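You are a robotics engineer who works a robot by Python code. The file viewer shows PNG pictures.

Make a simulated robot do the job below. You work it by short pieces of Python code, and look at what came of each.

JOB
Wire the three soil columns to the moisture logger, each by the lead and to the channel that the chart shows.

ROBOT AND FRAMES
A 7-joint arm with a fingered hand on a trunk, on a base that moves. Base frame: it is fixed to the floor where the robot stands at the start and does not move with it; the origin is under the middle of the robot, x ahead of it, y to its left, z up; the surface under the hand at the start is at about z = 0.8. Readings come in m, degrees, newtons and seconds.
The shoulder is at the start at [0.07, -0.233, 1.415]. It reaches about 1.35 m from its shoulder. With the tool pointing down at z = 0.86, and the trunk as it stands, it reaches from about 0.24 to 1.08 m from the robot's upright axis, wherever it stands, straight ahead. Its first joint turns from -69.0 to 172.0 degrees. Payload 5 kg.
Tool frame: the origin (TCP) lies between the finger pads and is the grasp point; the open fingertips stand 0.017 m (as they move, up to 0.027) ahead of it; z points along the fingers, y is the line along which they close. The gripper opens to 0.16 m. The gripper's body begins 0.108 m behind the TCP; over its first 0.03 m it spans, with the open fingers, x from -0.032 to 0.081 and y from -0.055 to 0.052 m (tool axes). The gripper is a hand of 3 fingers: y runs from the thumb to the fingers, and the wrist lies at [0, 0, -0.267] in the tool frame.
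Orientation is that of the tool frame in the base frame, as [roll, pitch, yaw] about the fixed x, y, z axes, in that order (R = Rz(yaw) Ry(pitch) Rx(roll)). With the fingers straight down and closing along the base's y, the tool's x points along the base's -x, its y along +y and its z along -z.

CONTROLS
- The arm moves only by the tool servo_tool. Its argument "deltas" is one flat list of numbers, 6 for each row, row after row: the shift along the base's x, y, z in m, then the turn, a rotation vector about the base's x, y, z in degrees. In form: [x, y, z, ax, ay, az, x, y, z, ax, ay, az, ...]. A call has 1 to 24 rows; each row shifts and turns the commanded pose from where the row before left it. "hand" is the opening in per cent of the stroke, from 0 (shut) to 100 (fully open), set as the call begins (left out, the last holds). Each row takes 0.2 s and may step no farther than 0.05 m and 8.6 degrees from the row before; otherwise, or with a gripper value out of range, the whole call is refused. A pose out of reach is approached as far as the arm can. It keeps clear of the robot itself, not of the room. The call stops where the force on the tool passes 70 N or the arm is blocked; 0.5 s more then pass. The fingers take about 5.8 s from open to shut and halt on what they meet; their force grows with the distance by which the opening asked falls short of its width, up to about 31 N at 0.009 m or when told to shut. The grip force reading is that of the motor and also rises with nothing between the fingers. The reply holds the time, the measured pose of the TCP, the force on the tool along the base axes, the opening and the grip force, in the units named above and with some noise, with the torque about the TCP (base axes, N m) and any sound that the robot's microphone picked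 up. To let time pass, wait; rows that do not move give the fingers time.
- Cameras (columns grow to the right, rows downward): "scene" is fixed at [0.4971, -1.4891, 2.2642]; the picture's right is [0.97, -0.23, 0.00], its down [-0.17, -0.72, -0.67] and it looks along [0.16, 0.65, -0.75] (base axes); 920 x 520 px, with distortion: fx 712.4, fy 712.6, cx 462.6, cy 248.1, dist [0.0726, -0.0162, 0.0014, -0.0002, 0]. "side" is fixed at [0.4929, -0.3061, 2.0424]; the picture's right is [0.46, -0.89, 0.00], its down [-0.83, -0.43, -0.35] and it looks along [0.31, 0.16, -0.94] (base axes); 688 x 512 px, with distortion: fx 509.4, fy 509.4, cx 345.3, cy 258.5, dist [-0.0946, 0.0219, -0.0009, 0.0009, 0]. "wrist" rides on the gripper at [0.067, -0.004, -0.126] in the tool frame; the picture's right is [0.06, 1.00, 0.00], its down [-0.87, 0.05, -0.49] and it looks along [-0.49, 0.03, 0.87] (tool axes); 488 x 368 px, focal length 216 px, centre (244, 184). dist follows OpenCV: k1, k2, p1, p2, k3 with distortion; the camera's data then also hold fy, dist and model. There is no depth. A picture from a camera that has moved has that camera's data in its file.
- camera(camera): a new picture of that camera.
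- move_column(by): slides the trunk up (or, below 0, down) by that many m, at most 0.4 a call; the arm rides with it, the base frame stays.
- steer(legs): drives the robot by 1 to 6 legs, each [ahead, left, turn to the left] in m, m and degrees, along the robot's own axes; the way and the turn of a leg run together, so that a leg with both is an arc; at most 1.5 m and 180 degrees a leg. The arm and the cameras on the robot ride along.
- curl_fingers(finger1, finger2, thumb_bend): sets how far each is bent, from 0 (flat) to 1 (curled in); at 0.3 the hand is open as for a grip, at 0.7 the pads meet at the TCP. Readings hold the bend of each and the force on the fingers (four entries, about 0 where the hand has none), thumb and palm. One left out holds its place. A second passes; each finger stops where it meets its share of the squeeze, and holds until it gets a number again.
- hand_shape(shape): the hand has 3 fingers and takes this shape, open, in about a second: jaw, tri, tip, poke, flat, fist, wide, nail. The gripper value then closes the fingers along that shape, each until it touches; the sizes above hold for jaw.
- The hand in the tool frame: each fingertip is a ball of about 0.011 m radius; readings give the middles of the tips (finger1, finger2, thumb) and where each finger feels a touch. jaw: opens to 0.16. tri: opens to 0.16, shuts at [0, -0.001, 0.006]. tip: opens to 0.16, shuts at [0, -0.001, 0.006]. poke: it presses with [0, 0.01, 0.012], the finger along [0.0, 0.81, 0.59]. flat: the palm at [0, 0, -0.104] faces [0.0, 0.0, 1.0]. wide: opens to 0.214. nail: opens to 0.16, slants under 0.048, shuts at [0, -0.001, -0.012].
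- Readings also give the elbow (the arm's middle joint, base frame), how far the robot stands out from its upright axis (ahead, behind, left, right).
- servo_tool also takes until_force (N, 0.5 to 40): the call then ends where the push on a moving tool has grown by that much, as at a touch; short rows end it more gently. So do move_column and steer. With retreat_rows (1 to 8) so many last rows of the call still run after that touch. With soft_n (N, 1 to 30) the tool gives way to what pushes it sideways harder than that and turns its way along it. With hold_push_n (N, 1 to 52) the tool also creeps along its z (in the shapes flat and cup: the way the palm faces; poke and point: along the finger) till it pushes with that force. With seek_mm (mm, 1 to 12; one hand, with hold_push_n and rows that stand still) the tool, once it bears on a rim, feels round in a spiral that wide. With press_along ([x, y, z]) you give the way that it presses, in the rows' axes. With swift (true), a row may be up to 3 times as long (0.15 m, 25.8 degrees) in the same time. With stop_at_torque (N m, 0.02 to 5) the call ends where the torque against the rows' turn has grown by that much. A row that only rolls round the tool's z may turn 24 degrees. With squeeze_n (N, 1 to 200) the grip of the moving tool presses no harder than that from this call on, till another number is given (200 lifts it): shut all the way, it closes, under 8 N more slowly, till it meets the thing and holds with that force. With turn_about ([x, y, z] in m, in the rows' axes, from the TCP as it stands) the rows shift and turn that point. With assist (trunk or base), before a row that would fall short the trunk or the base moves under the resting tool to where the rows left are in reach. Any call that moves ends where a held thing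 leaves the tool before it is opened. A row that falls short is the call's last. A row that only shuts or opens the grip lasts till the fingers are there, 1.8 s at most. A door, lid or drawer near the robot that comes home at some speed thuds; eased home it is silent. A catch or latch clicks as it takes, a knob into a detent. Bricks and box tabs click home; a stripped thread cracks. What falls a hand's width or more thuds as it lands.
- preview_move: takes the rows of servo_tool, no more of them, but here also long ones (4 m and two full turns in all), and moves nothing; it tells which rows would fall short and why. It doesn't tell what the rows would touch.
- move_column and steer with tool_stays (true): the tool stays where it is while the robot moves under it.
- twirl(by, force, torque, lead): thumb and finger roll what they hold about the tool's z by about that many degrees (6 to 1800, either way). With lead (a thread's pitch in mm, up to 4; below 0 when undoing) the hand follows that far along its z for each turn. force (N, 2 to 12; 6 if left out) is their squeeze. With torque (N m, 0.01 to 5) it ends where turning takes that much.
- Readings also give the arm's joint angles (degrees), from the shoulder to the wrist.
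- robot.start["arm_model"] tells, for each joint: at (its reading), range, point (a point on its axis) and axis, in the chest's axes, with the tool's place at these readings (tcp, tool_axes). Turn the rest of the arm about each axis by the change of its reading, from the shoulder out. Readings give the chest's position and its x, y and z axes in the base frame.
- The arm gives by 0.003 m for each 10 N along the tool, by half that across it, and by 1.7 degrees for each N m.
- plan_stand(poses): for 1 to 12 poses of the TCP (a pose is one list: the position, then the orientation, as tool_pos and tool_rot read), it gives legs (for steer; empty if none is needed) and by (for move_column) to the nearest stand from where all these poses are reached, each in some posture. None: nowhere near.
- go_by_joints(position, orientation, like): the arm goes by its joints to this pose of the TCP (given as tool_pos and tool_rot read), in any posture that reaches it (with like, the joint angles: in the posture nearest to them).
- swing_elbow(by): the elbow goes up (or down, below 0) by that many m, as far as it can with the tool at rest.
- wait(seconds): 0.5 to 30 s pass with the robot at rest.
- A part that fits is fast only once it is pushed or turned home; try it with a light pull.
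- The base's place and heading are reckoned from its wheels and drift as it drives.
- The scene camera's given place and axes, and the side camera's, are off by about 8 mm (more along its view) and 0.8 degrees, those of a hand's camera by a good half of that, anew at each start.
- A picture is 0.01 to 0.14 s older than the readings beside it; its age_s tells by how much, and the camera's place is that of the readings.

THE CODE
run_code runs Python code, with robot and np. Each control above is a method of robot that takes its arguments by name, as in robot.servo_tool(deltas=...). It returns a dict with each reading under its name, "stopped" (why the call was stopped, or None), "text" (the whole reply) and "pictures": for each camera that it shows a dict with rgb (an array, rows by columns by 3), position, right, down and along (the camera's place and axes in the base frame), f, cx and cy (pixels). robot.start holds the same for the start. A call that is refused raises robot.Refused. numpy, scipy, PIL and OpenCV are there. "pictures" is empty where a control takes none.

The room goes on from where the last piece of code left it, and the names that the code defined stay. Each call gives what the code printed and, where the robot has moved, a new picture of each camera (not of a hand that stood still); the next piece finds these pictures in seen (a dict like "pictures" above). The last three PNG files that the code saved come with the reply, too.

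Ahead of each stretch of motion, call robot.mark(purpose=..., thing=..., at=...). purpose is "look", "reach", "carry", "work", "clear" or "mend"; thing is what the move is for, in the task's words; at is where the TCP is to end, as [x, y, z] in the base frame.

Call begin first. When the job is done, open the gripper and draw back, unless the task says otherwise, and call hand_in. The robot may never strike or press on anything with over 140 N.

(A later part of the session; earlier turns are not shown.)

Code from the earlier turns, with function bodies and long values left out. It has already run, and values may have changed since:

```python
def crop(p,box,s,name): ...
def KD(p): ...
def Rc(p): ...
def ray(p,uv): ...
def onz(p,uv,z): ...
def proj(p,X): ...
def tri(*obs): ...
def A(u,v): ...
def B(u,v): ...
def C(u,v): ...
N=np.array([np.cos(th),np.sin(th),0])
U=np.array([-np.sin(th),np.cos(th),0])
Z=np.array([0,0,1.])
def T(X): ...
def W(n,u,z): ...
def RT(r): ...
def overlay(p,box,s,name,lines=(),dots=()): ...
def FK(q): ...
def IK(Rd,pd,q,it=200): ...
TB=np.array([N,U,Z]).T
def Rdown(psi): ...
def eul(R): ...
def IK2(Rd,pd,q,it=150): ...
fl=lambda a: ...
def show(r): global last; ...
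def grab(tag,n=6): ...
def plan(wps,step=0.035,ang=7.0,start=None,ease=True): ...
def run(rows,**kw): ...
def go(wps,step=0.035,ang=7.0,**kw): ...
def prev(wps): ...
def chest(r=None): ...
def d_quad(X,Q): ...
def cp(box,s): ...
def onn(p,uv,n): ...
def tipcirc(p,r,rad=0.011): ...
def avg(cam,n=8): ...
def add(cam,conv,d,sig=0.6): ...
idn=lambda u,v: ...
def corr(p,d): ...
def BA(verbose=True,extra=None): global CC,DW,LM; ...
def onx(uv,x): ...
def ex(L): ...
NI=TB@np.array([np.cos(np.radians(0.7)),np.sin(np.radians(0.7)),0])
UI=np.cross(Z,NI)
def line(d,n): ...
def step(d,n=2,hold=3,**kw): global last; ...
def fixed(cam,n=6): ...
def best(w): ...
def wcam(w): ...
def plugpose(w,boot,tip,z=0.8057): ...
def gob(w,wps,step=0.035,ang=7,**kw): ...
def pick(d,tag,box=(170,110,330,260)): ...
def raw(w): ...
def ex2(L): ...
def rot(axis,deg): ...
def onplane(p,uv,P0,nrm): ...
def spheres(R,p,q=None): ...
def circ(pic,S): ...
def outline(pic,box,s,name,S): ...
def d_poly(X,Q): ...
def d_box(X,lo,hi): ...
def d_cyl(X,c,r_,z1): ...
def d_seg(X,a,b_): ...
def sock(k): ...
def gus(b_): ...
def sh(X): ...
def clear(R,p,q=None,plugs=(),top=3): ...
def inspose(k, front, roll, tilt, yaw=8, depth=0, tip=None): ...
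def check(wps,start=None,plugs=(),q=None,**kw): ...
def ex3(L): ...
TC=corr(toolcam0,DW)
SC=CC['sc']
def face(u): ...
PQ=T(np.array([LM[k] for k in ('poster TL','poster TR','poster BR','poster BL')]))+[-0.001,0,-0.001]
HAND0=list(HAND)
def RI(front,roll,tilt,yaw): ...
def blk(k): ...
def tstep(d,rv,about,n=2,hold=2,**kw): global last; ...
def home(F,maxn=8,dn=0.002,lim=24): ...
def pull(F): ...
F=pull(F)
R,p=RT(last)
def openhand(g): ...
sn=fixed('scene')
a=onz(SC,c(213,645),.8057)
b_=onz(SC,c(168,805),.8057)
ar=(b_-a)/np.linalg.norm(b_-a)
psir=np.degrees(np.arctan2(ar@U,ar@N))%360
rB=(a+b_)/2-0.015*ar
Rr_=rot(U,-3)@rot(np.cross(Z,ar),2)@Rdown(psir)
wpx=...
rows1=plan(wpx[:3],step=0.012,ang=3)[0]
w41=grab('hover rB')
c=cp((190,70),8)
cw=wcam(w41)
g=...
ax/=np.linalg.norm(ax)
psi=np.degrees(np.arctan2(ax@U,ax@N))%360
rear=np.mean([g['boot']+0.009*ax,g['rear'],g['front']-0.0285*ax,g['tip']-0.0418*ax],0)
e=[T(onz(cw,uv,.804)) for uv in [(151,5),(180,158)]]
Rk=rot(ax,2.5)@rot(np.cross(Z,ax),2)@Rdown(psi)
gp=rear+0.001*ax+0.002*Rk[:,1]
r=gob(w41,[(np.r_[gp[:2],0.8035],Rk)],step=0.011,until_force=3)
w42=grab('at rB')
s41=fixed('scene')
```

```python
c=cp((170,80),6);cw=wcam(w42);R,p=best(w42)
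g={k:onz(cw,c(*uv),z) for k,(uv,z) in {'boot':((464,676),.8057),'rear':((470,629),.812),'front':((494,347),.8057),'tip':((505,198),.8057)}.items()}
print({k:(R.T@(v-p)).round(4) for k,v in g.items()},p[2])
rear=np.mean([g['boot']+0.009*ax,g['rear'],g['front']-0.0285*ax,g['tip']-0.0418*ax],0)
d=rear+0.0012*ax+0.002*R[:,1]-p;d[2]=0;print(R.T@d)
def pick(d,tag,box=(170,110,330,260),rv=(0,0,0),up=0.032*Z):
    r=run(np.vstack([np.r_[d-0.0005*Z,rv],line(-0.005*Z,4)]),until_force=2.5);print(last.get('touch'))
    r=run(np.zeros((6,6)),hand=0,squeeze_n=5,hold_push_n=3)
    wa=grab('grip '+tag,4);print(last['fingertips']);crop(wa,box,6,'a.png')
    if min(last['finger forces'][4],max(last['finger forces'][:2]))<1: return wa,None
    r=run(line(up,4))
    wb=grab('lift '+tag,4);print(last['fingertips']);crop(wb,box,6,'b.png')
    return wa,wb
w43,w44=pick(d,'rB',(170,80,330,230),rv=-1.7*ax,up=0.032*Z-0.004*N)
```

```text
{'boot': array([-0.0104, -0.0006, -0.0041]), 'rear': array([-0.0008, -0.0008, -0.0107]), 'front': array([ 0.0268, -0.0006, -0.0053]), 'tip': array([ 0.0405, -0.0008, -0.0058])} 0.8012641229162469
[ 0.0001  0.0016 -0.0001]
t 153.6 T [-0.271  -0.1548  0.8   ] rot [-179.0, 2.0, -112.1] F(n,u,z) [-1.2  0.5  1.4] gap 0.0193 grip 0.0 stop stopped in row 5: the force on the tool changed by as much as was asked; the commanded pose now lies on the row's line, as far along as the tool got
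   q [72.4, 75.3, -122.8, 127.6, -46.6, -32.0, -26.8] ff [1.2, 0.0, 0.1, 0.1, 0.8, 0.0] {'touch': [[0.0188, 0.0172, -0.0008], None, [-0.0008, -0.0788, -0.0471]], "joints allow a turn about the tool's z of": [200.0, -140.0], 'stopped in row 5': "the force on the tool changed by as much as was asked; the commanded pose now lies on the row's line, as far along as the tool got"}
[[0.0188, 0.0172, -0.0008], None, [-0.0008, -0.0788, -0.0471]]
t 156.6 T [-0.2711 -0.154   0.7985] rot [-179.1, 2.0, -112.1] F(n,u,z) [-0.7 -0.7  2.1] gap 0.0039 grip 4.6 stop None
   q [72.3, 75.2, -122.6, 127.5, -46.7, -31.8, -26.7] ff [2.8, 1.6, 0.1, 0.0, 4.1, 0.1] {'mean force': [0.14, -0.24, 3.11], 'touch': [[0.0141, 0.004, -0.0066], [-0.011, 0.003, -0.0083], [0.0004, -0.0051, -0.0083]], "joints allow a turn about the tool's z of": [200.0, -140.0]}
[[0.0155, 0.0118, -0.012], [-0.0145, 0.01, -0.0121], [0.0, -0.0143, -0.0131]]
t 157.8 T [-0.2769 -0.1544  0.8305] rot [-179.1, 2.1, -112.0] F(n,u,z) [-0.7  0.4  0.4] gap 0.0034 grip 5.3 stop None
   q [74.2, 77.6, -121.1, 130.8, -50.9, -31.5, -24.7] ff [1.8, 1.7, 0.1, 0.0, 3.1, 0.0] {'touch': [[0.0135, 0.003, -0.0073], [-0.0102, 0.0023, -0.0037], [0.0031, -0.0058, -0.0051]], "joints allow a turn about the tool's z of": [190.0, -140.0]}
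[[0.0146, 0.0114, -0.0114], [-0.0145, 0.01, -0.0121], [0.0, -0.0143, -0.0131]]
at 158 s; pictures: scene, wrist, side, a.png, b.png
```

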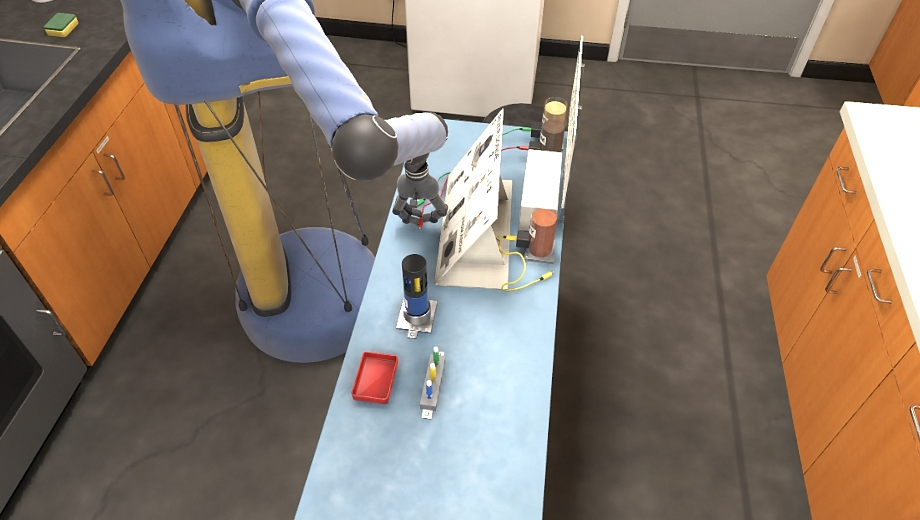

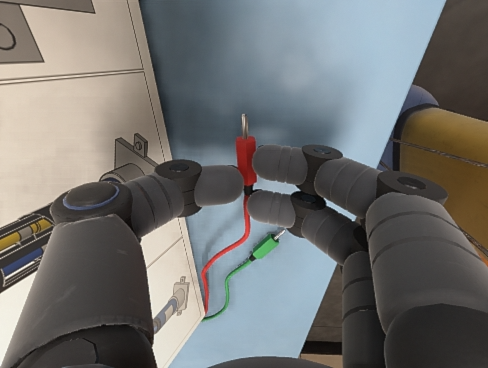

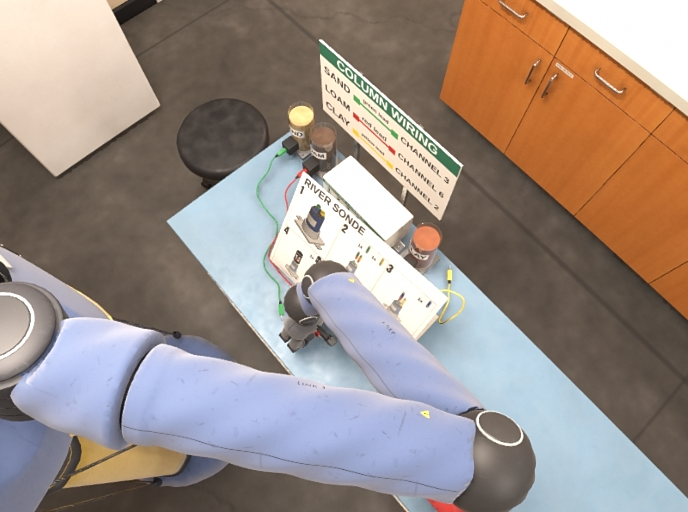

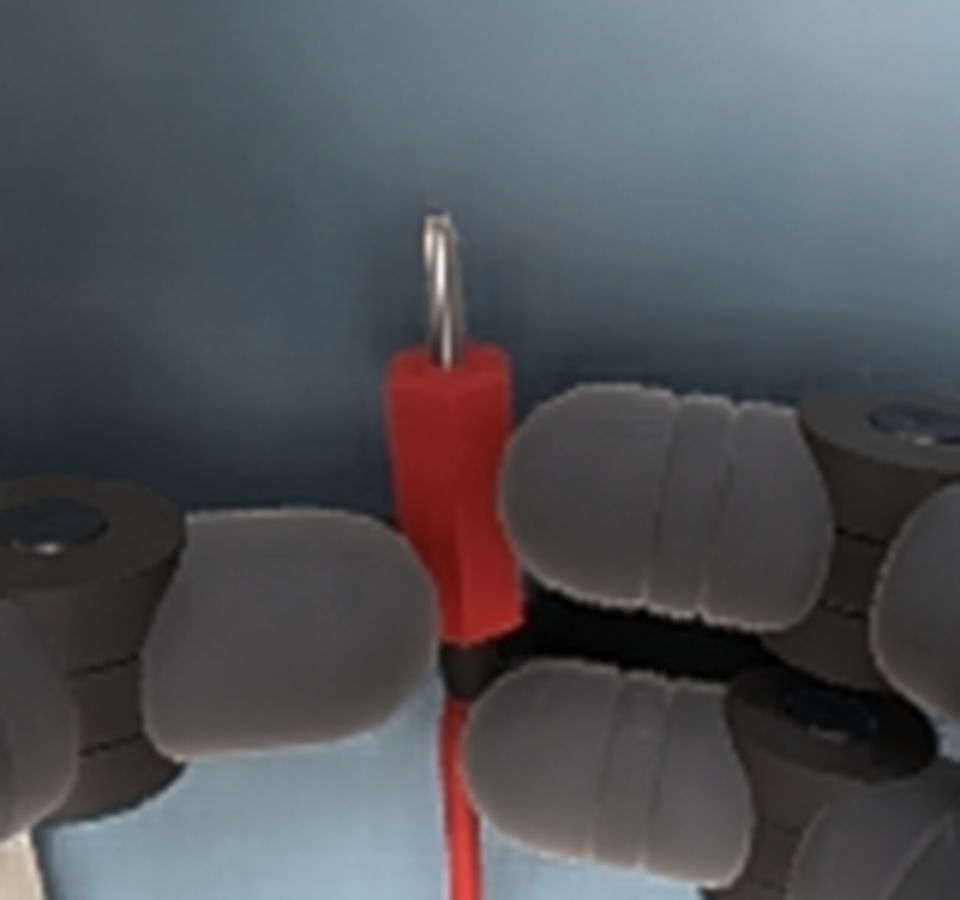

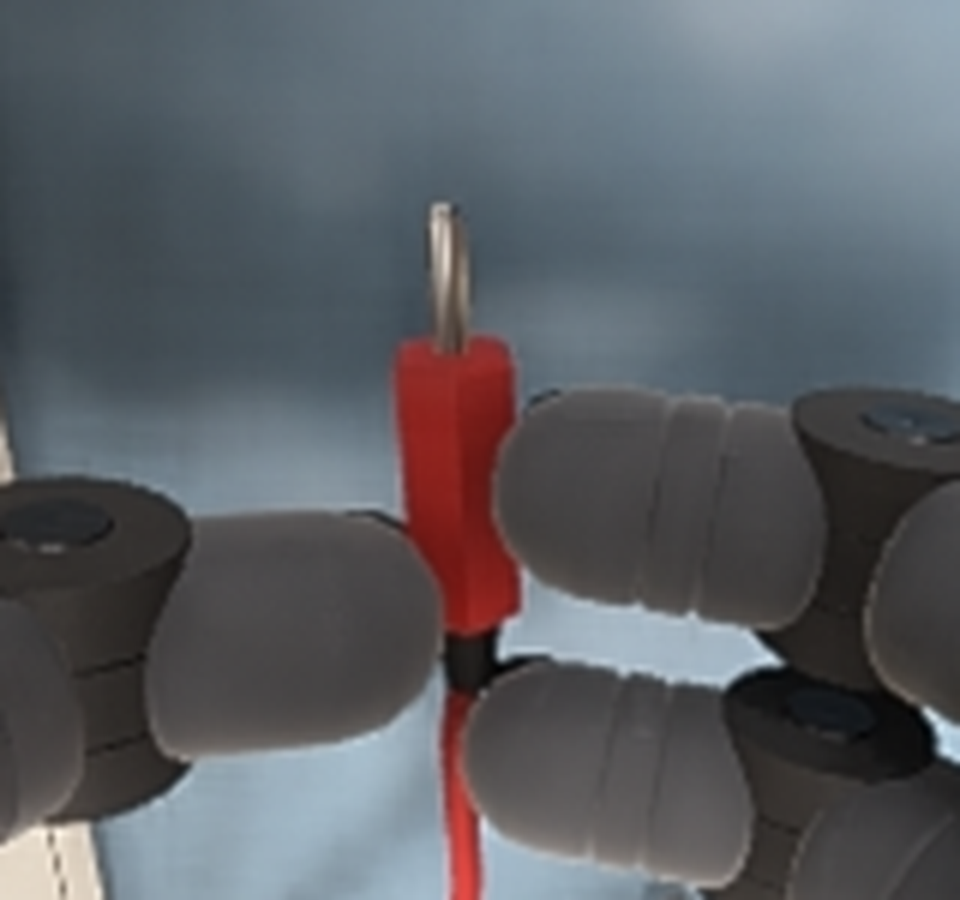

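```python
c=cp((170,80),6)
tipT=onz(TC,c(444,200),-.004);bootT=onz(TC,c(469,684),-.004)
yawp=np.degrees(np.arctan2(bootT[1]-tipT[1],tipT[0]-bootT[0]));print(tipT,bootT,'yaw',yawp)
def holdplug():
    e=(tipT-bootT)/np.linalg.norm(tipT-bootT);return HAND0+[(bootT+.012*e,tipT-.018*e,.006,'plug'),(bootT,tipT-.002*e,.002,'pin')]
HAND=holdplug()
for ro in (8,14,20):
    for ti in (2,3): print(ro,ti,clear(*inspose('ch6',1,ro,ti,yawp,-.003,tipT),plugs=('clay',),top=3),'|',clear(*inspose('ch6',1,ro,ti-2,yawp,.0135,tipT),top=3))
R6,p6=inspose('ch6',1,14,3,yawp,-.003,tipT)
wpa=[(W(-.287,-.07,.895),Rdown(275)),(W(-.265,.10,.925),Rdown(300)),(W(-.16,.19,.93),Rdown(335)),(W(-.045,.165,.925),RI(1,0,1,yawp)),(W(-.012,.08,.925),RI(1,5,2,yawp)),(W(-.012,-.045,.922),RI(1,12,4,yawp))]
wpb=[(W(-.028,-.086,.912),RI(1,14,9,yawp)),(p6+0.05*Z-0.002*NI,RI(1,14,11,yawp)),(p6+0.022*Z-0.001*NI,RI(1,14,7,yawp))]
check(wpa);check(wpb+[(p6,R6)],start=(wpa[-1][1],wpa[-1][0]),q=[92,55,-122,103,-74,-10,-100],plugs=('clay',));prev(wpa+wpb+[(p6+0.02*NI,R6)])
```

```text
[ 0.0396 -0.0062 -0.004 ] [-0.0115  0.     -0.004 ] yaw 6.943956217604174
8 2 [(1.6, 'poster', 'neck'), (3.0, 'logger', 'pin'), (19.6, 'gusL', 'thumb')] | [(-13.5, 'logger', 'pin'), (10.4, 'poster', 'neck'), (32.1, 'gusL', 'thumb')]
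8 3 [(3.0, 'logger', 'pin'), (5.3, 'poster', 'neck'), (20.3, 'gusL', 'thumb')] | [(-13.5, 'logger', 'pin'), (14.2, 'poster', 'neck'), (32.3, 'blocks', 'f+1')]
14 2 [(3.0, 'logger', 'pin'), (3.4, 'poster', 'neck'), (15.7, 'gusL', 'thumb')] | [(-13.5, 'logger', 'pin'), (12.2, 'poster', 'neck'), (28.8, 'gusL', 'thumb')]
14 3 [(3.0, 'logger', 'pin'), (7.1, 'poster', 'neck'), (16.3, 'gusL', 'thumb')] | [(-13.5, 'logger', 'pin'), (16.0, 'poster', 'neck'), (29.4, 'gusL', 'thumb')]
20 2 [(3.0, 'logger', 'pin'), (5.2, 'poster', 'neck'), (12.2, 'gusL', 'thumb')] | [(-13.5, 'logger', 'pin'), (11.6, 'poster', 'j6'), (25.8, 'gusL', 'thumb')]
20 3 [(3.0, 'logger', 'pin'), (9.0, 'poster', 'neck'), (12.7, 'gusL', 'thumb')] | [(-13.5, 'logger', 'pin'), (15.8, 'poster', 'j6'), (26.3, 'gusL', 'thumb')]
{'poster': (20.9, 'thumb', [-0.277, -0.154, 0.83]), 'table': (25.8, 'plug', [-0.277, -0.154, 0.83]), 'cols': (26.2, 'thumb', [-0.016, 0.107, 0.925]), 'logger': (22.0, 'thumb', [-0.012, -0.045, 0.922]), 'chart': (18.9, 'cam', [-0.012, -0.045, 0.922])} [  93.   50. -121.  102.  -74.   -4. -100.]
{'chart': (18.8, 'cam', [-0.013, -0.051, 0.922]), 'logger': (2.0, 'pin', [-0.047, -0.096, 0.897]), 'poster': (7.1, 'neck', [-0.048, -0.097, 0.84]), 'gusL': (16.3, 'thumb', [-0.048, -0.097, 0.84]), 'table': (32.6, 'thumb', [-0.048, -0.097, 0.84])} [  86.   53. -123.  103.  -70.  -11. -101.]
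every row is in reach
fingertips at the last pose, as now bent (base frame): [[0.971, -0.149, 0.854], [0.945, -0.135, 0.854], [0.969, -0.12, 0.849]]
at 158 s; pictures: scene, wrist, side
```

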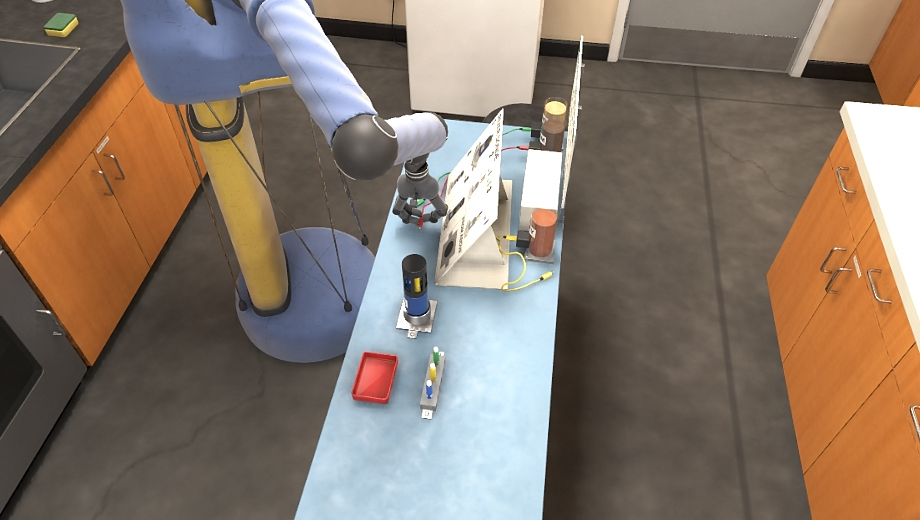

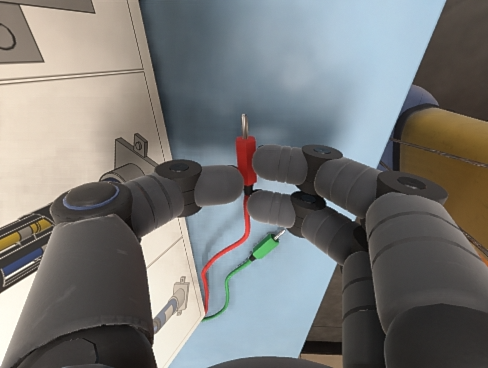

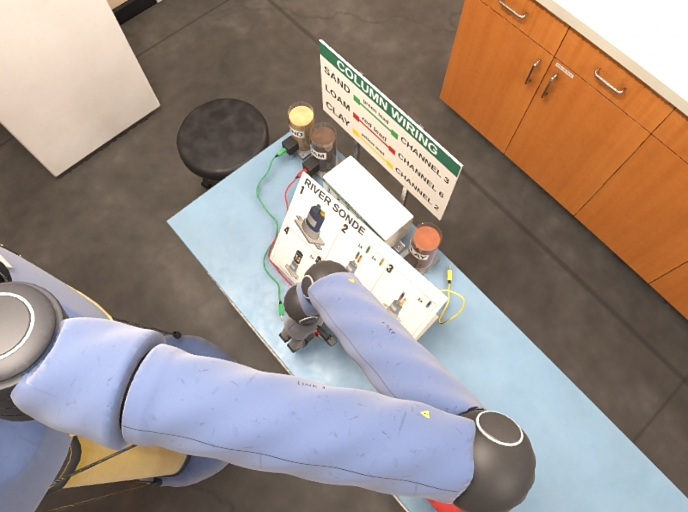

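```python
robot.mark(purpose='carry',thing='red lead',at=fl(p6))
r=go(wpa[:5],step=0.029,ang=8,squeeze_n=7)
w45=grab('red mouth');crop(w45,(170,80,330,230),6,'a.png');print(last.get('touch'))
s45=fixed('scene');crop(s45,(390,100,560,260),6,'c.png')
```

```text
t 163.1 T [-0.0106  0.0806  0.9258] rot [175.1, 1.4, -27.9] F(n,u,z) [-0.3 -0.1 -0.3] gap 0.0022 grip 6.8 stop None
   q [92.2, 43.7, -117.3, 102.7, -69.5, -3.2, -93.2] ff [3.1, 2.6, 0.1, 0.0, 5.0, 0.1] {'touch': [[0.0119, 0.0038, -0.0062], [-0.0104, 0.0024, -0.0037], [0.004, -0.0064, -0.0051]], "joints allow a turn about the tool's z of": [270.0, -80.0]}
[[0.0119, 0.0038, -0.0062], [-0.0104, 0.0024, -0.0037], [0.004, -0.0064, -0.0051]]
at 163 s; pictures: scene, wrist, side, a.png, c.png
```

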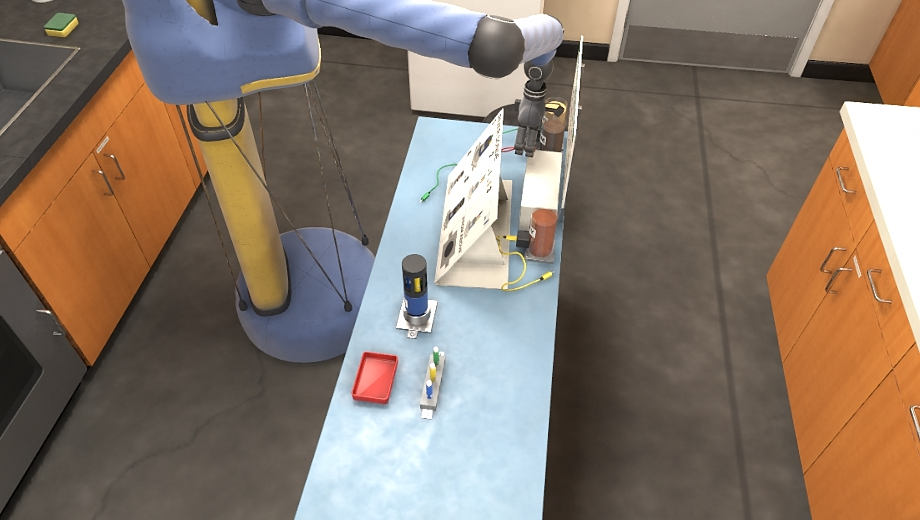

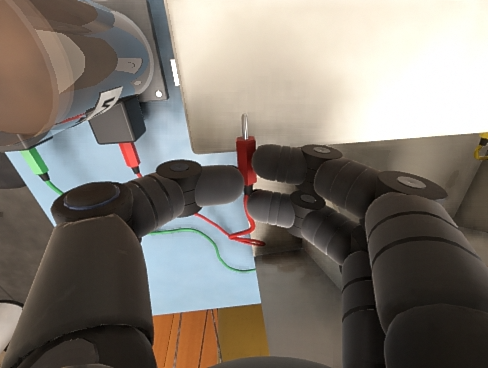

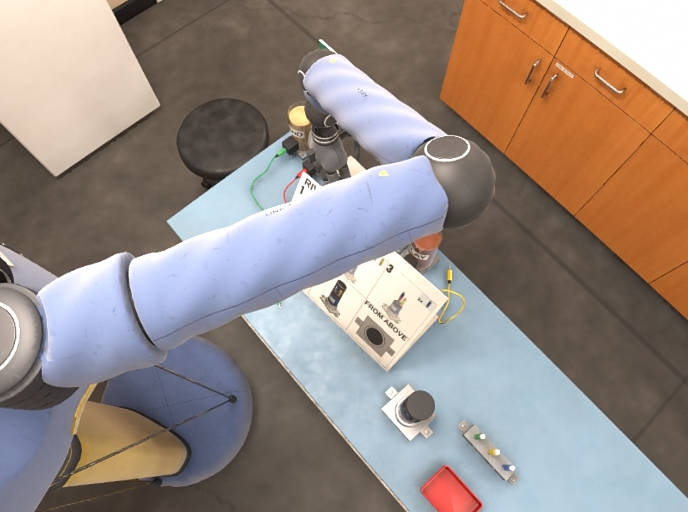

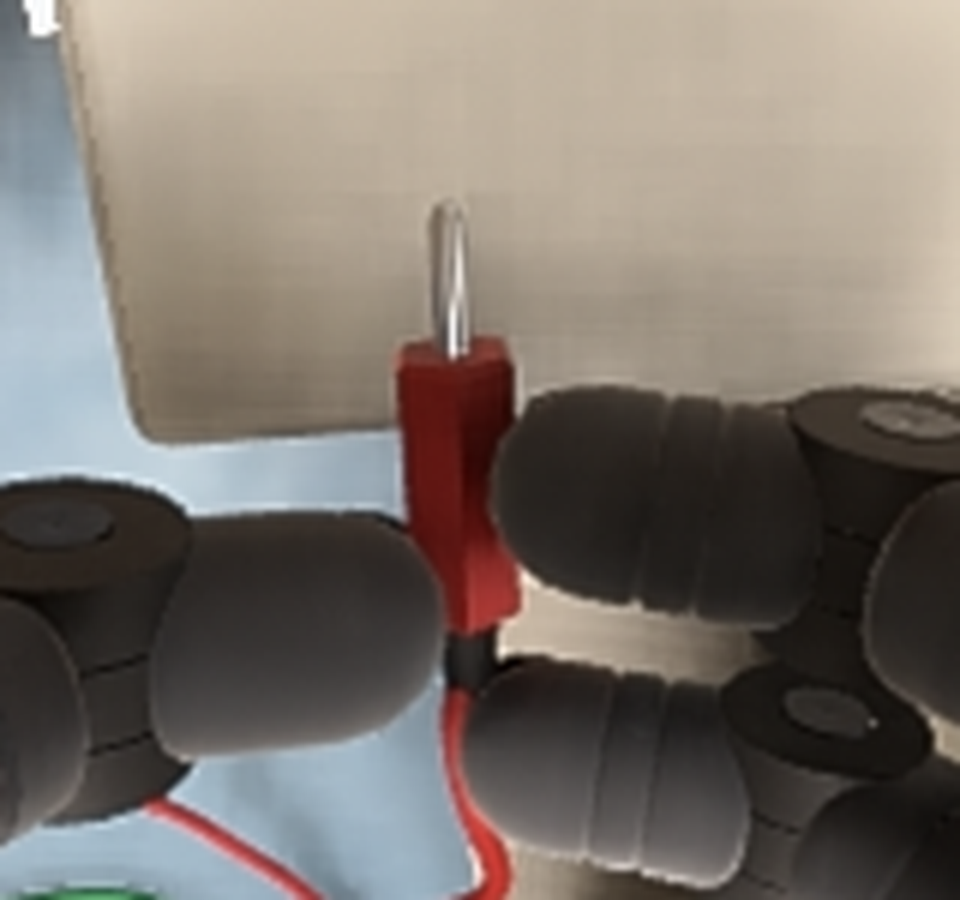

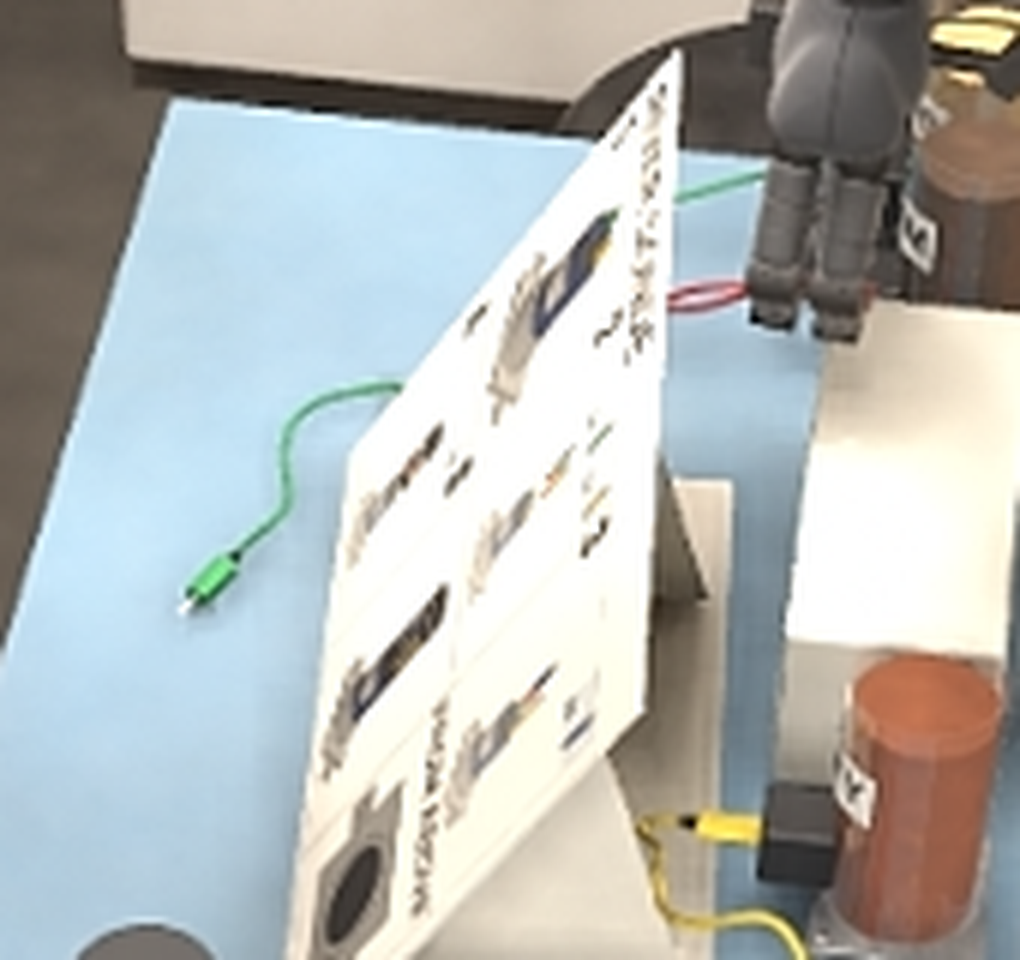

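```python
tipT=onz(TC,c(448,198),-.004);yawp=np.degrees(np.arctan2(bootT[1]-tipT[1],tipT[0]-bootT[0]))
R6,p6=inspose('ch6',1,14,3,yawp,-.003,tipT)
wpb=[wpa[5],(W(-.030,-.086,.913),RI(1,14,9,yawp))]
wpc=[(p6+0.058*Z-0.004*NI,RI(1,14,11,yawp)),(p6+0.024*Z-0.003*NI,RI(1,14,7,yawp))]
check(wpb+wpc)
r=gob(w45,wpb,step=0.02,ang=4)
w46=grab('red over ch6')
if not r['stopped']: r=gob(w46,wpc,step=0.009,ang=3,until_force=4)
w47=grab('red above ch6');R,p=best(w47);print(last.get('touch'))
def ln(k): return [([sock(k)-0.05*NI,sock(k)],(0,255,0))]
LG=[([W(face(.117),.117,.896),W(face(-.119),-.119,.896),W(face(-.119)+.1,-.118,.896)],(255,0,0))]
overlay(wcam(w47),(150,0,488,260),3.8,'a.png',blk('clay')+ln('clay')+ln('ch6')+LG,[(LM['gusR'],(0,255,0)),(p+R@tipT,(0,0,255))])
overlay(wcam(w46),(150,0,488,260),3.8,'b.png',blk('clay')+ln('clay')+ln('ch6')+LG,[(LM['gusR'],(0,255,0))])
s47=fixed('scene',16);overlay(s47,(498,192,533,227),30,'c.png',ln('ch6'),[(p+R@tipT,(0,0,255))])
```

```text
{'chart': (18.1, 'cam', [-0.014, -0.056, 0.921]), 'logger': (5.3, 'pin', [-0.049, -0.096, 0.903]), 'cols': (30.8, 'thumb', [-0.011, 0.081, 0.926]), 'poster': (4.6, 'box', [-0.049, -0.096, 0.903]), 'gusL': (21.1, 'thumb', [-0.051, -0.097, 0.864])} [  90.   53. -125.  103.  -71.   -6. -103.]
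t 166.3 T [-0.0281 -0.0874  0.9119] rot [164.8, 7.5, -27.0] F(n,u,z) [ 0.2 -0.   0. ] gap 0.0021 grip 7.3 stop None
   q [92.8, 51.7, -122.4, 101.9, -76.7, -1.0, -103.6] ff [3.4, 3.3, 0.0, 0.0, 6.3, 0.0] {'touch': [[0.0139, 0.0033, -0.0053], [-0.01, 0.0022, -0.0045], [0.0024, -0.0068, -0.0061]], "joints allow a turn about the tool's z of": [270.0, -70.0]}
t 169.6 T [-0.0547 -0.0961  0.8628] rot [165.5, 5.4, -27.5] F(n,u,z) [ 0.1 -0.5 -0.4] gap 0.0021 grip 6.9 stop None
   q [89.3, 52.5, -123.7, 103.7, -72.1, -6.3, -101.4] ff [3.4, 3.3, 0.0, 0.0, 6.4, 0.0] {'touch': [[0.0123, 0.0029, -0.0057], [-0.0104, 0.0022, -0.0051], [0.0028, -0.0057, -0.0064]], "joints allow a turn about the tool's z of": [270.0, -70.0]}
[[0.0123, 0.0029, -0.0057], [-0.0104, 0.0022, -0.0051], [0.0028, -0.0057, -0.0064]]
at 170 s; pictures: scene, wrist, side, a.png, b.png, c.png
```

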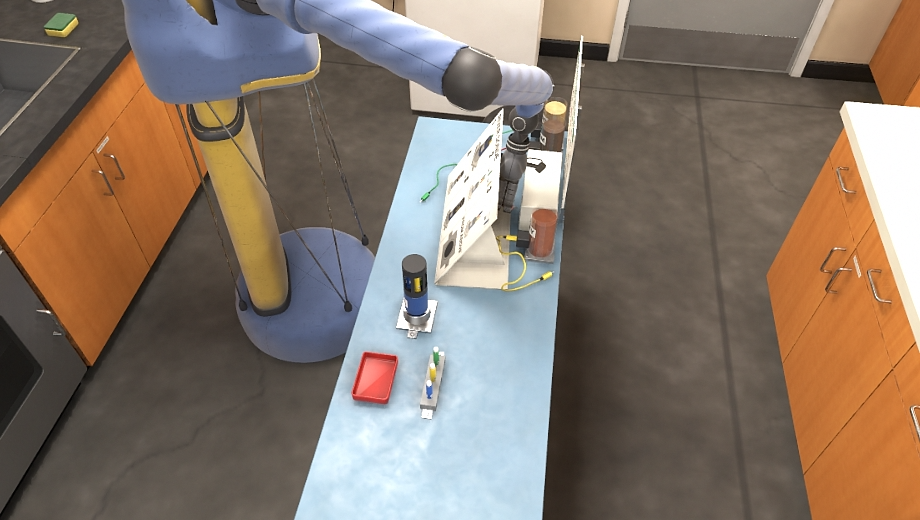

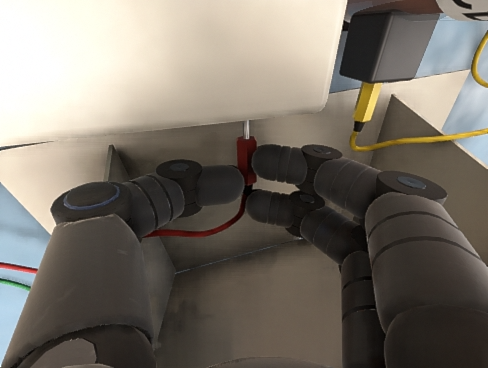

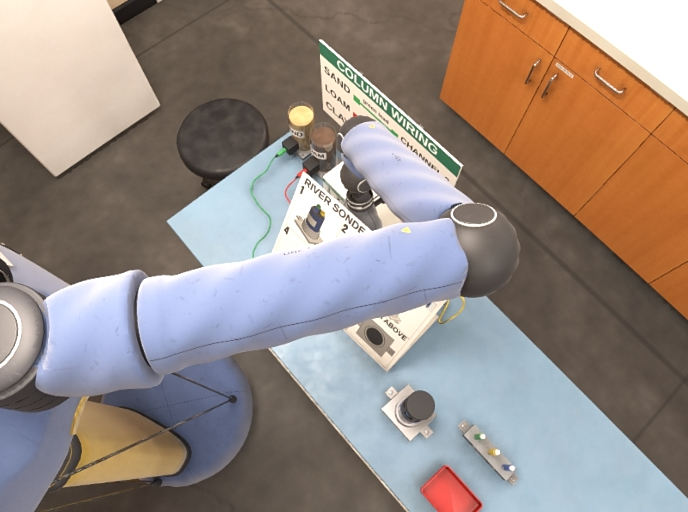

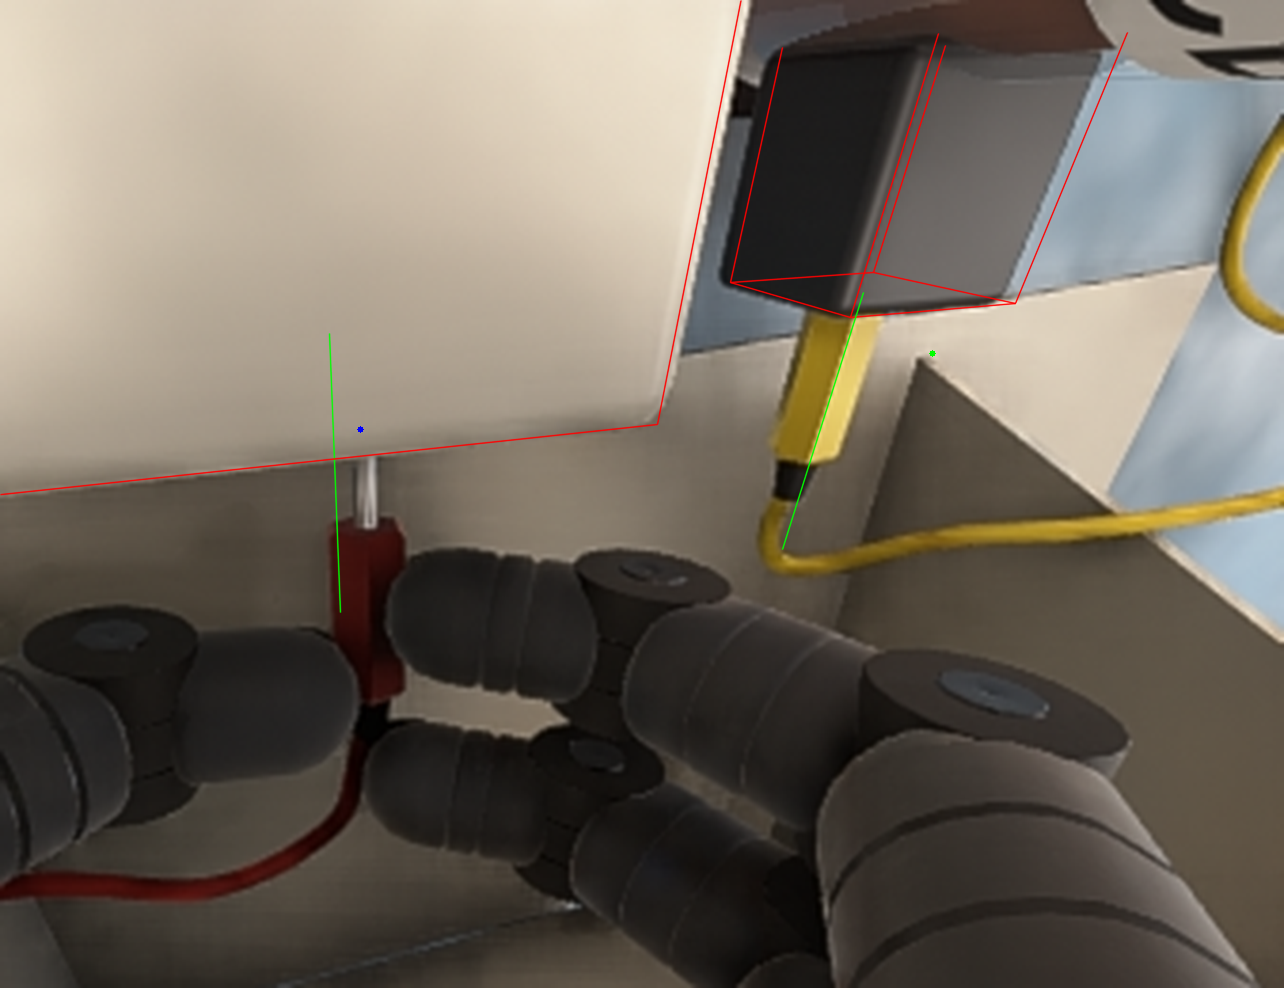

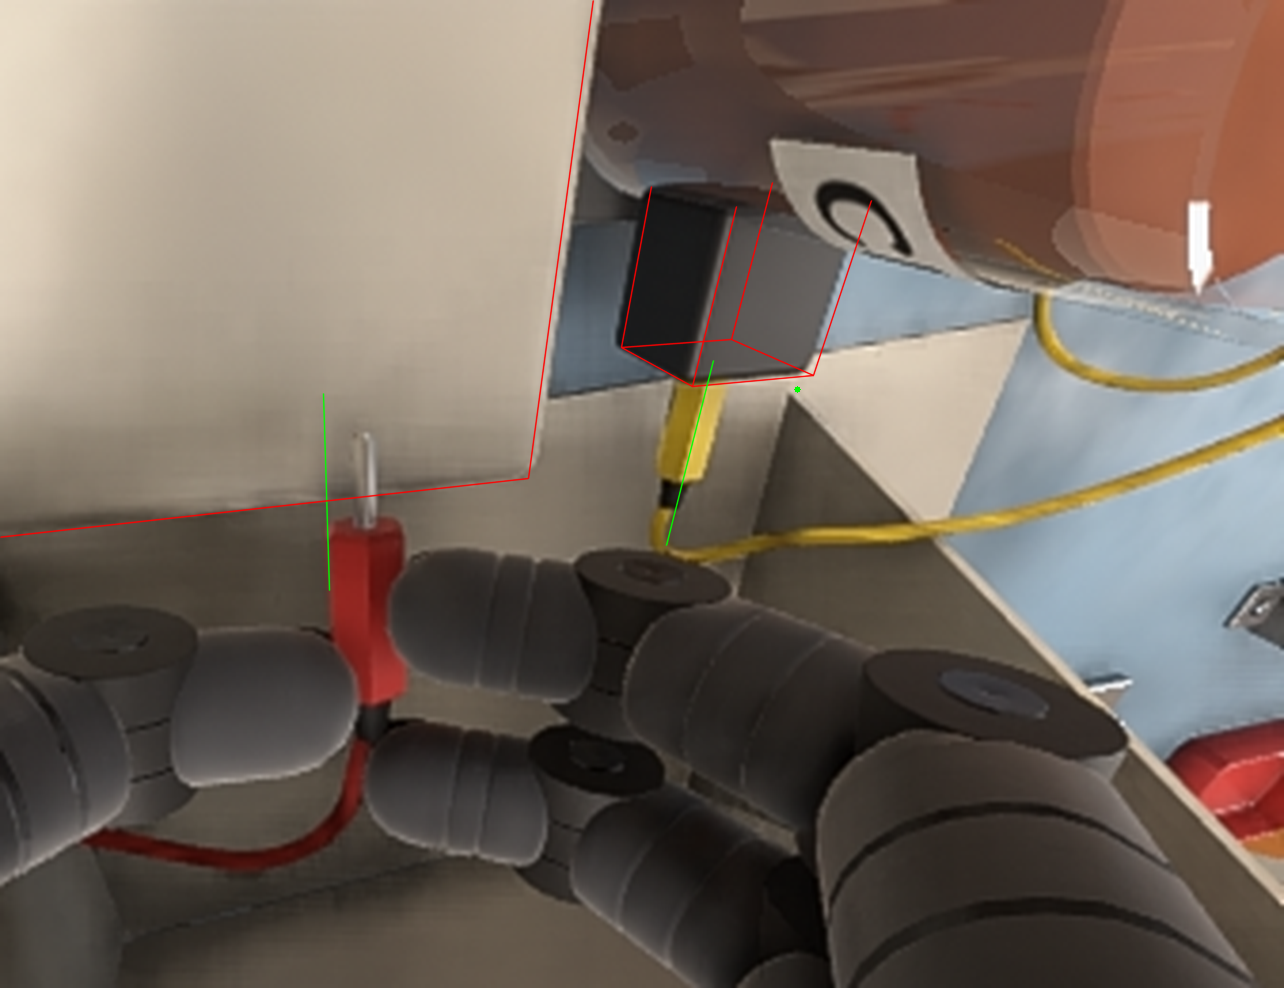

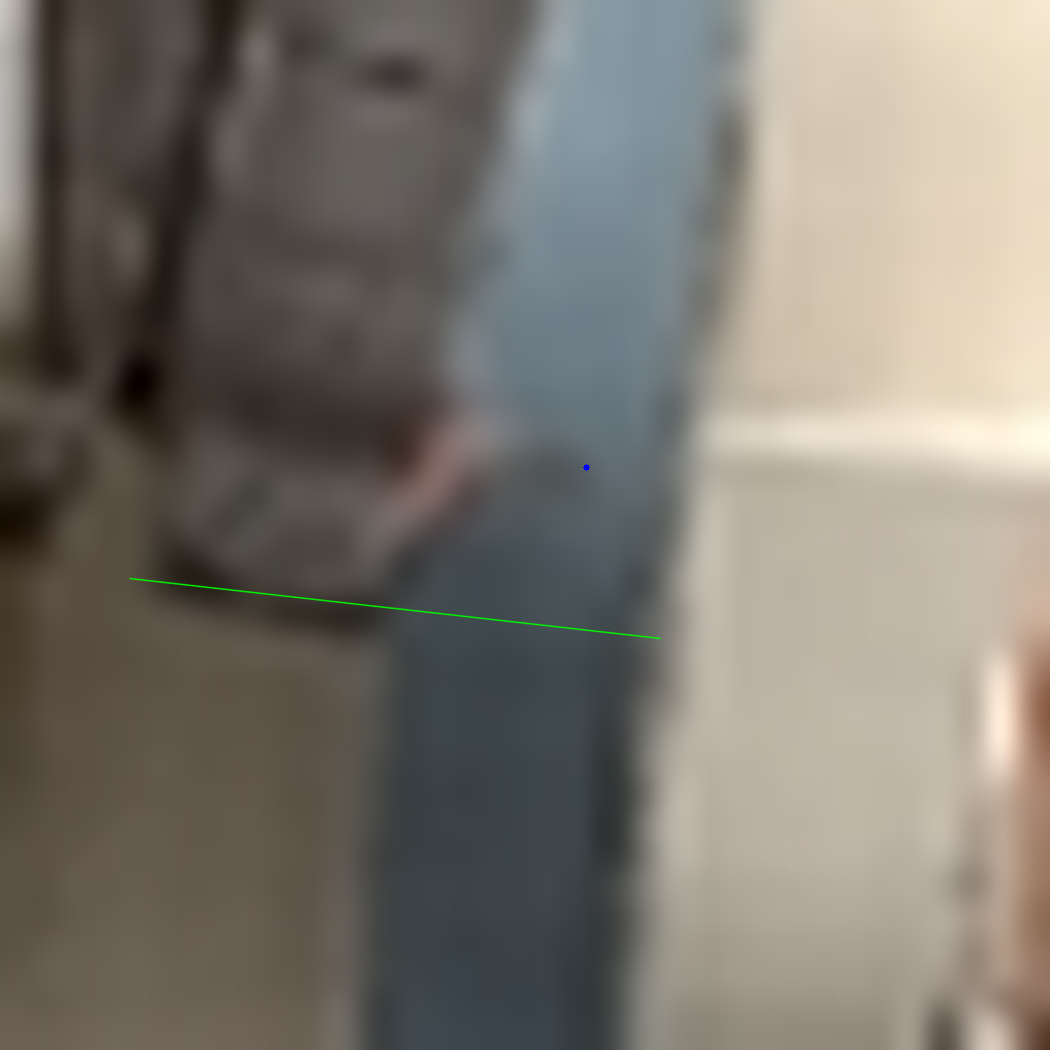

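```python
print(T(p6), tipT, yawp)
print(last['text'])
```

```text
[-0.0478 -0.0972  0.84  ] [ 0.0398 -0.0058 -0.004 ] 6.534317259593626
clock: 169.6
tool_pos: [0.9353, -0.1234, 0.8628]
tool_rot: [165.5, 5.4, -27.5]
contact_force: [-0.1, -0.5, -0.4]
torque: [0.04, 0.02, 0.02]
finger_gap: 0.0021
grip_force: 6.9
shape: nail
bend: [0.74, 0.75, 0.6]
finger forces: [3.4, 3.3, 0.0, 0.0, 6.4, 0.0]
fingertips: [[0.0146, 0.0114, -0.0114], [-0.0145, 0.0085, -0.0119], [0.0, -0.0143, -0.0131]]
touch: [[0.0123, 0.0029, -0.0057], [-0.0104, 0.0022, -0.0051], [0.0028, -0.0057, -0.0064]]
joint angles: [89.3, 52.5, -123.7, 103.7, -72.1, -6.3, -101.4]
elbow: [0.7759, -0.3283, 1.4526]
joints allow a turn about the tool's z of: [270.0, -70.0]
trunk travel left (down, up): [-0.868, 0.072]
robot x, y, heading: [0.3282, 0.3261, 0.8]
stands out: [0.755, 0.28, 0.28, 0.766]
chest position: [0.3367, 0.3188, 1.4764]
chest axes: [[0.9998, 0.0176, -0.0041], [-0.0176, 0.9998, 0.0051], [0.0042, -0.005, 1.0]]
at 170 s; pictures: none, as the robot has not moved
```

```python
tg=p6+0.0013*UI-0.0003*Z
check([(tg,R6)],start=best(w47),plugs=['clay'])
r=gob(w47,[(tg,R6)],step=0.008,ang=3,until_force=4)
w48=grab('ch6 pre',6)
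R,p=best(w48);print(T(p+R@tipT),T(sock('ch6')))
cw=wcam(w48)
print(proj(cw,sock('ch6')),proj(cw,p+R@tipT))
crop(w48,(0,0,488,368),2,'a.png')
overlay(cw,(170,60,330,200),7,'b.png',lines=ln('ch6'),dots=[(sock('ch6'),(0,255,255))])
crop(w48,(170,60,330,200),7,'c.png')
```

```text
{'logger': (3.2, 'pin', [-0.048, -0.096, 0.84]), 'poster': (7.1, 'neck', [-0.048, -0.096, 0.84]), 'gusL': (15.1, 'thumb', [-0.048, -0.096, 0.84]), 'table': (32.3, 'thumb', [-0.048, -0.096, 0.84])} [  87.   52. -124.  103.  -69.  -11. -101.]
t 171.1 T [-0.0482 -0.0963  0.8402] rot [165.5, 1.5, -27.1] F(n,u,z) [-0.5 -0.1 -0.1] gap 0.0021 grip 6.8 stop None
   q [88.0, 51.8, -125.0, 103.6, -69.2, -11.1, -100.2] ff [3.2, 3.3, 0.0, 0.0, 6.5, 0.0] {'touch': [[0.013, 0.0027, -0.0055], [-0.0106, 0.0015, -0.004], [0.0023, -0.0057, -0.0067]], "joints allow a turn about the tool's z of": [270.0, -70.0]}
[-0.0068 -0.0936  0.8413] [-0.0045 -0.0945  0.8415]
[[245.8842 107.9949]] [[244.1667 112.5   ]]
at 171 s; pictures: scene, wrist, side, a.png, b.png, c.png
```

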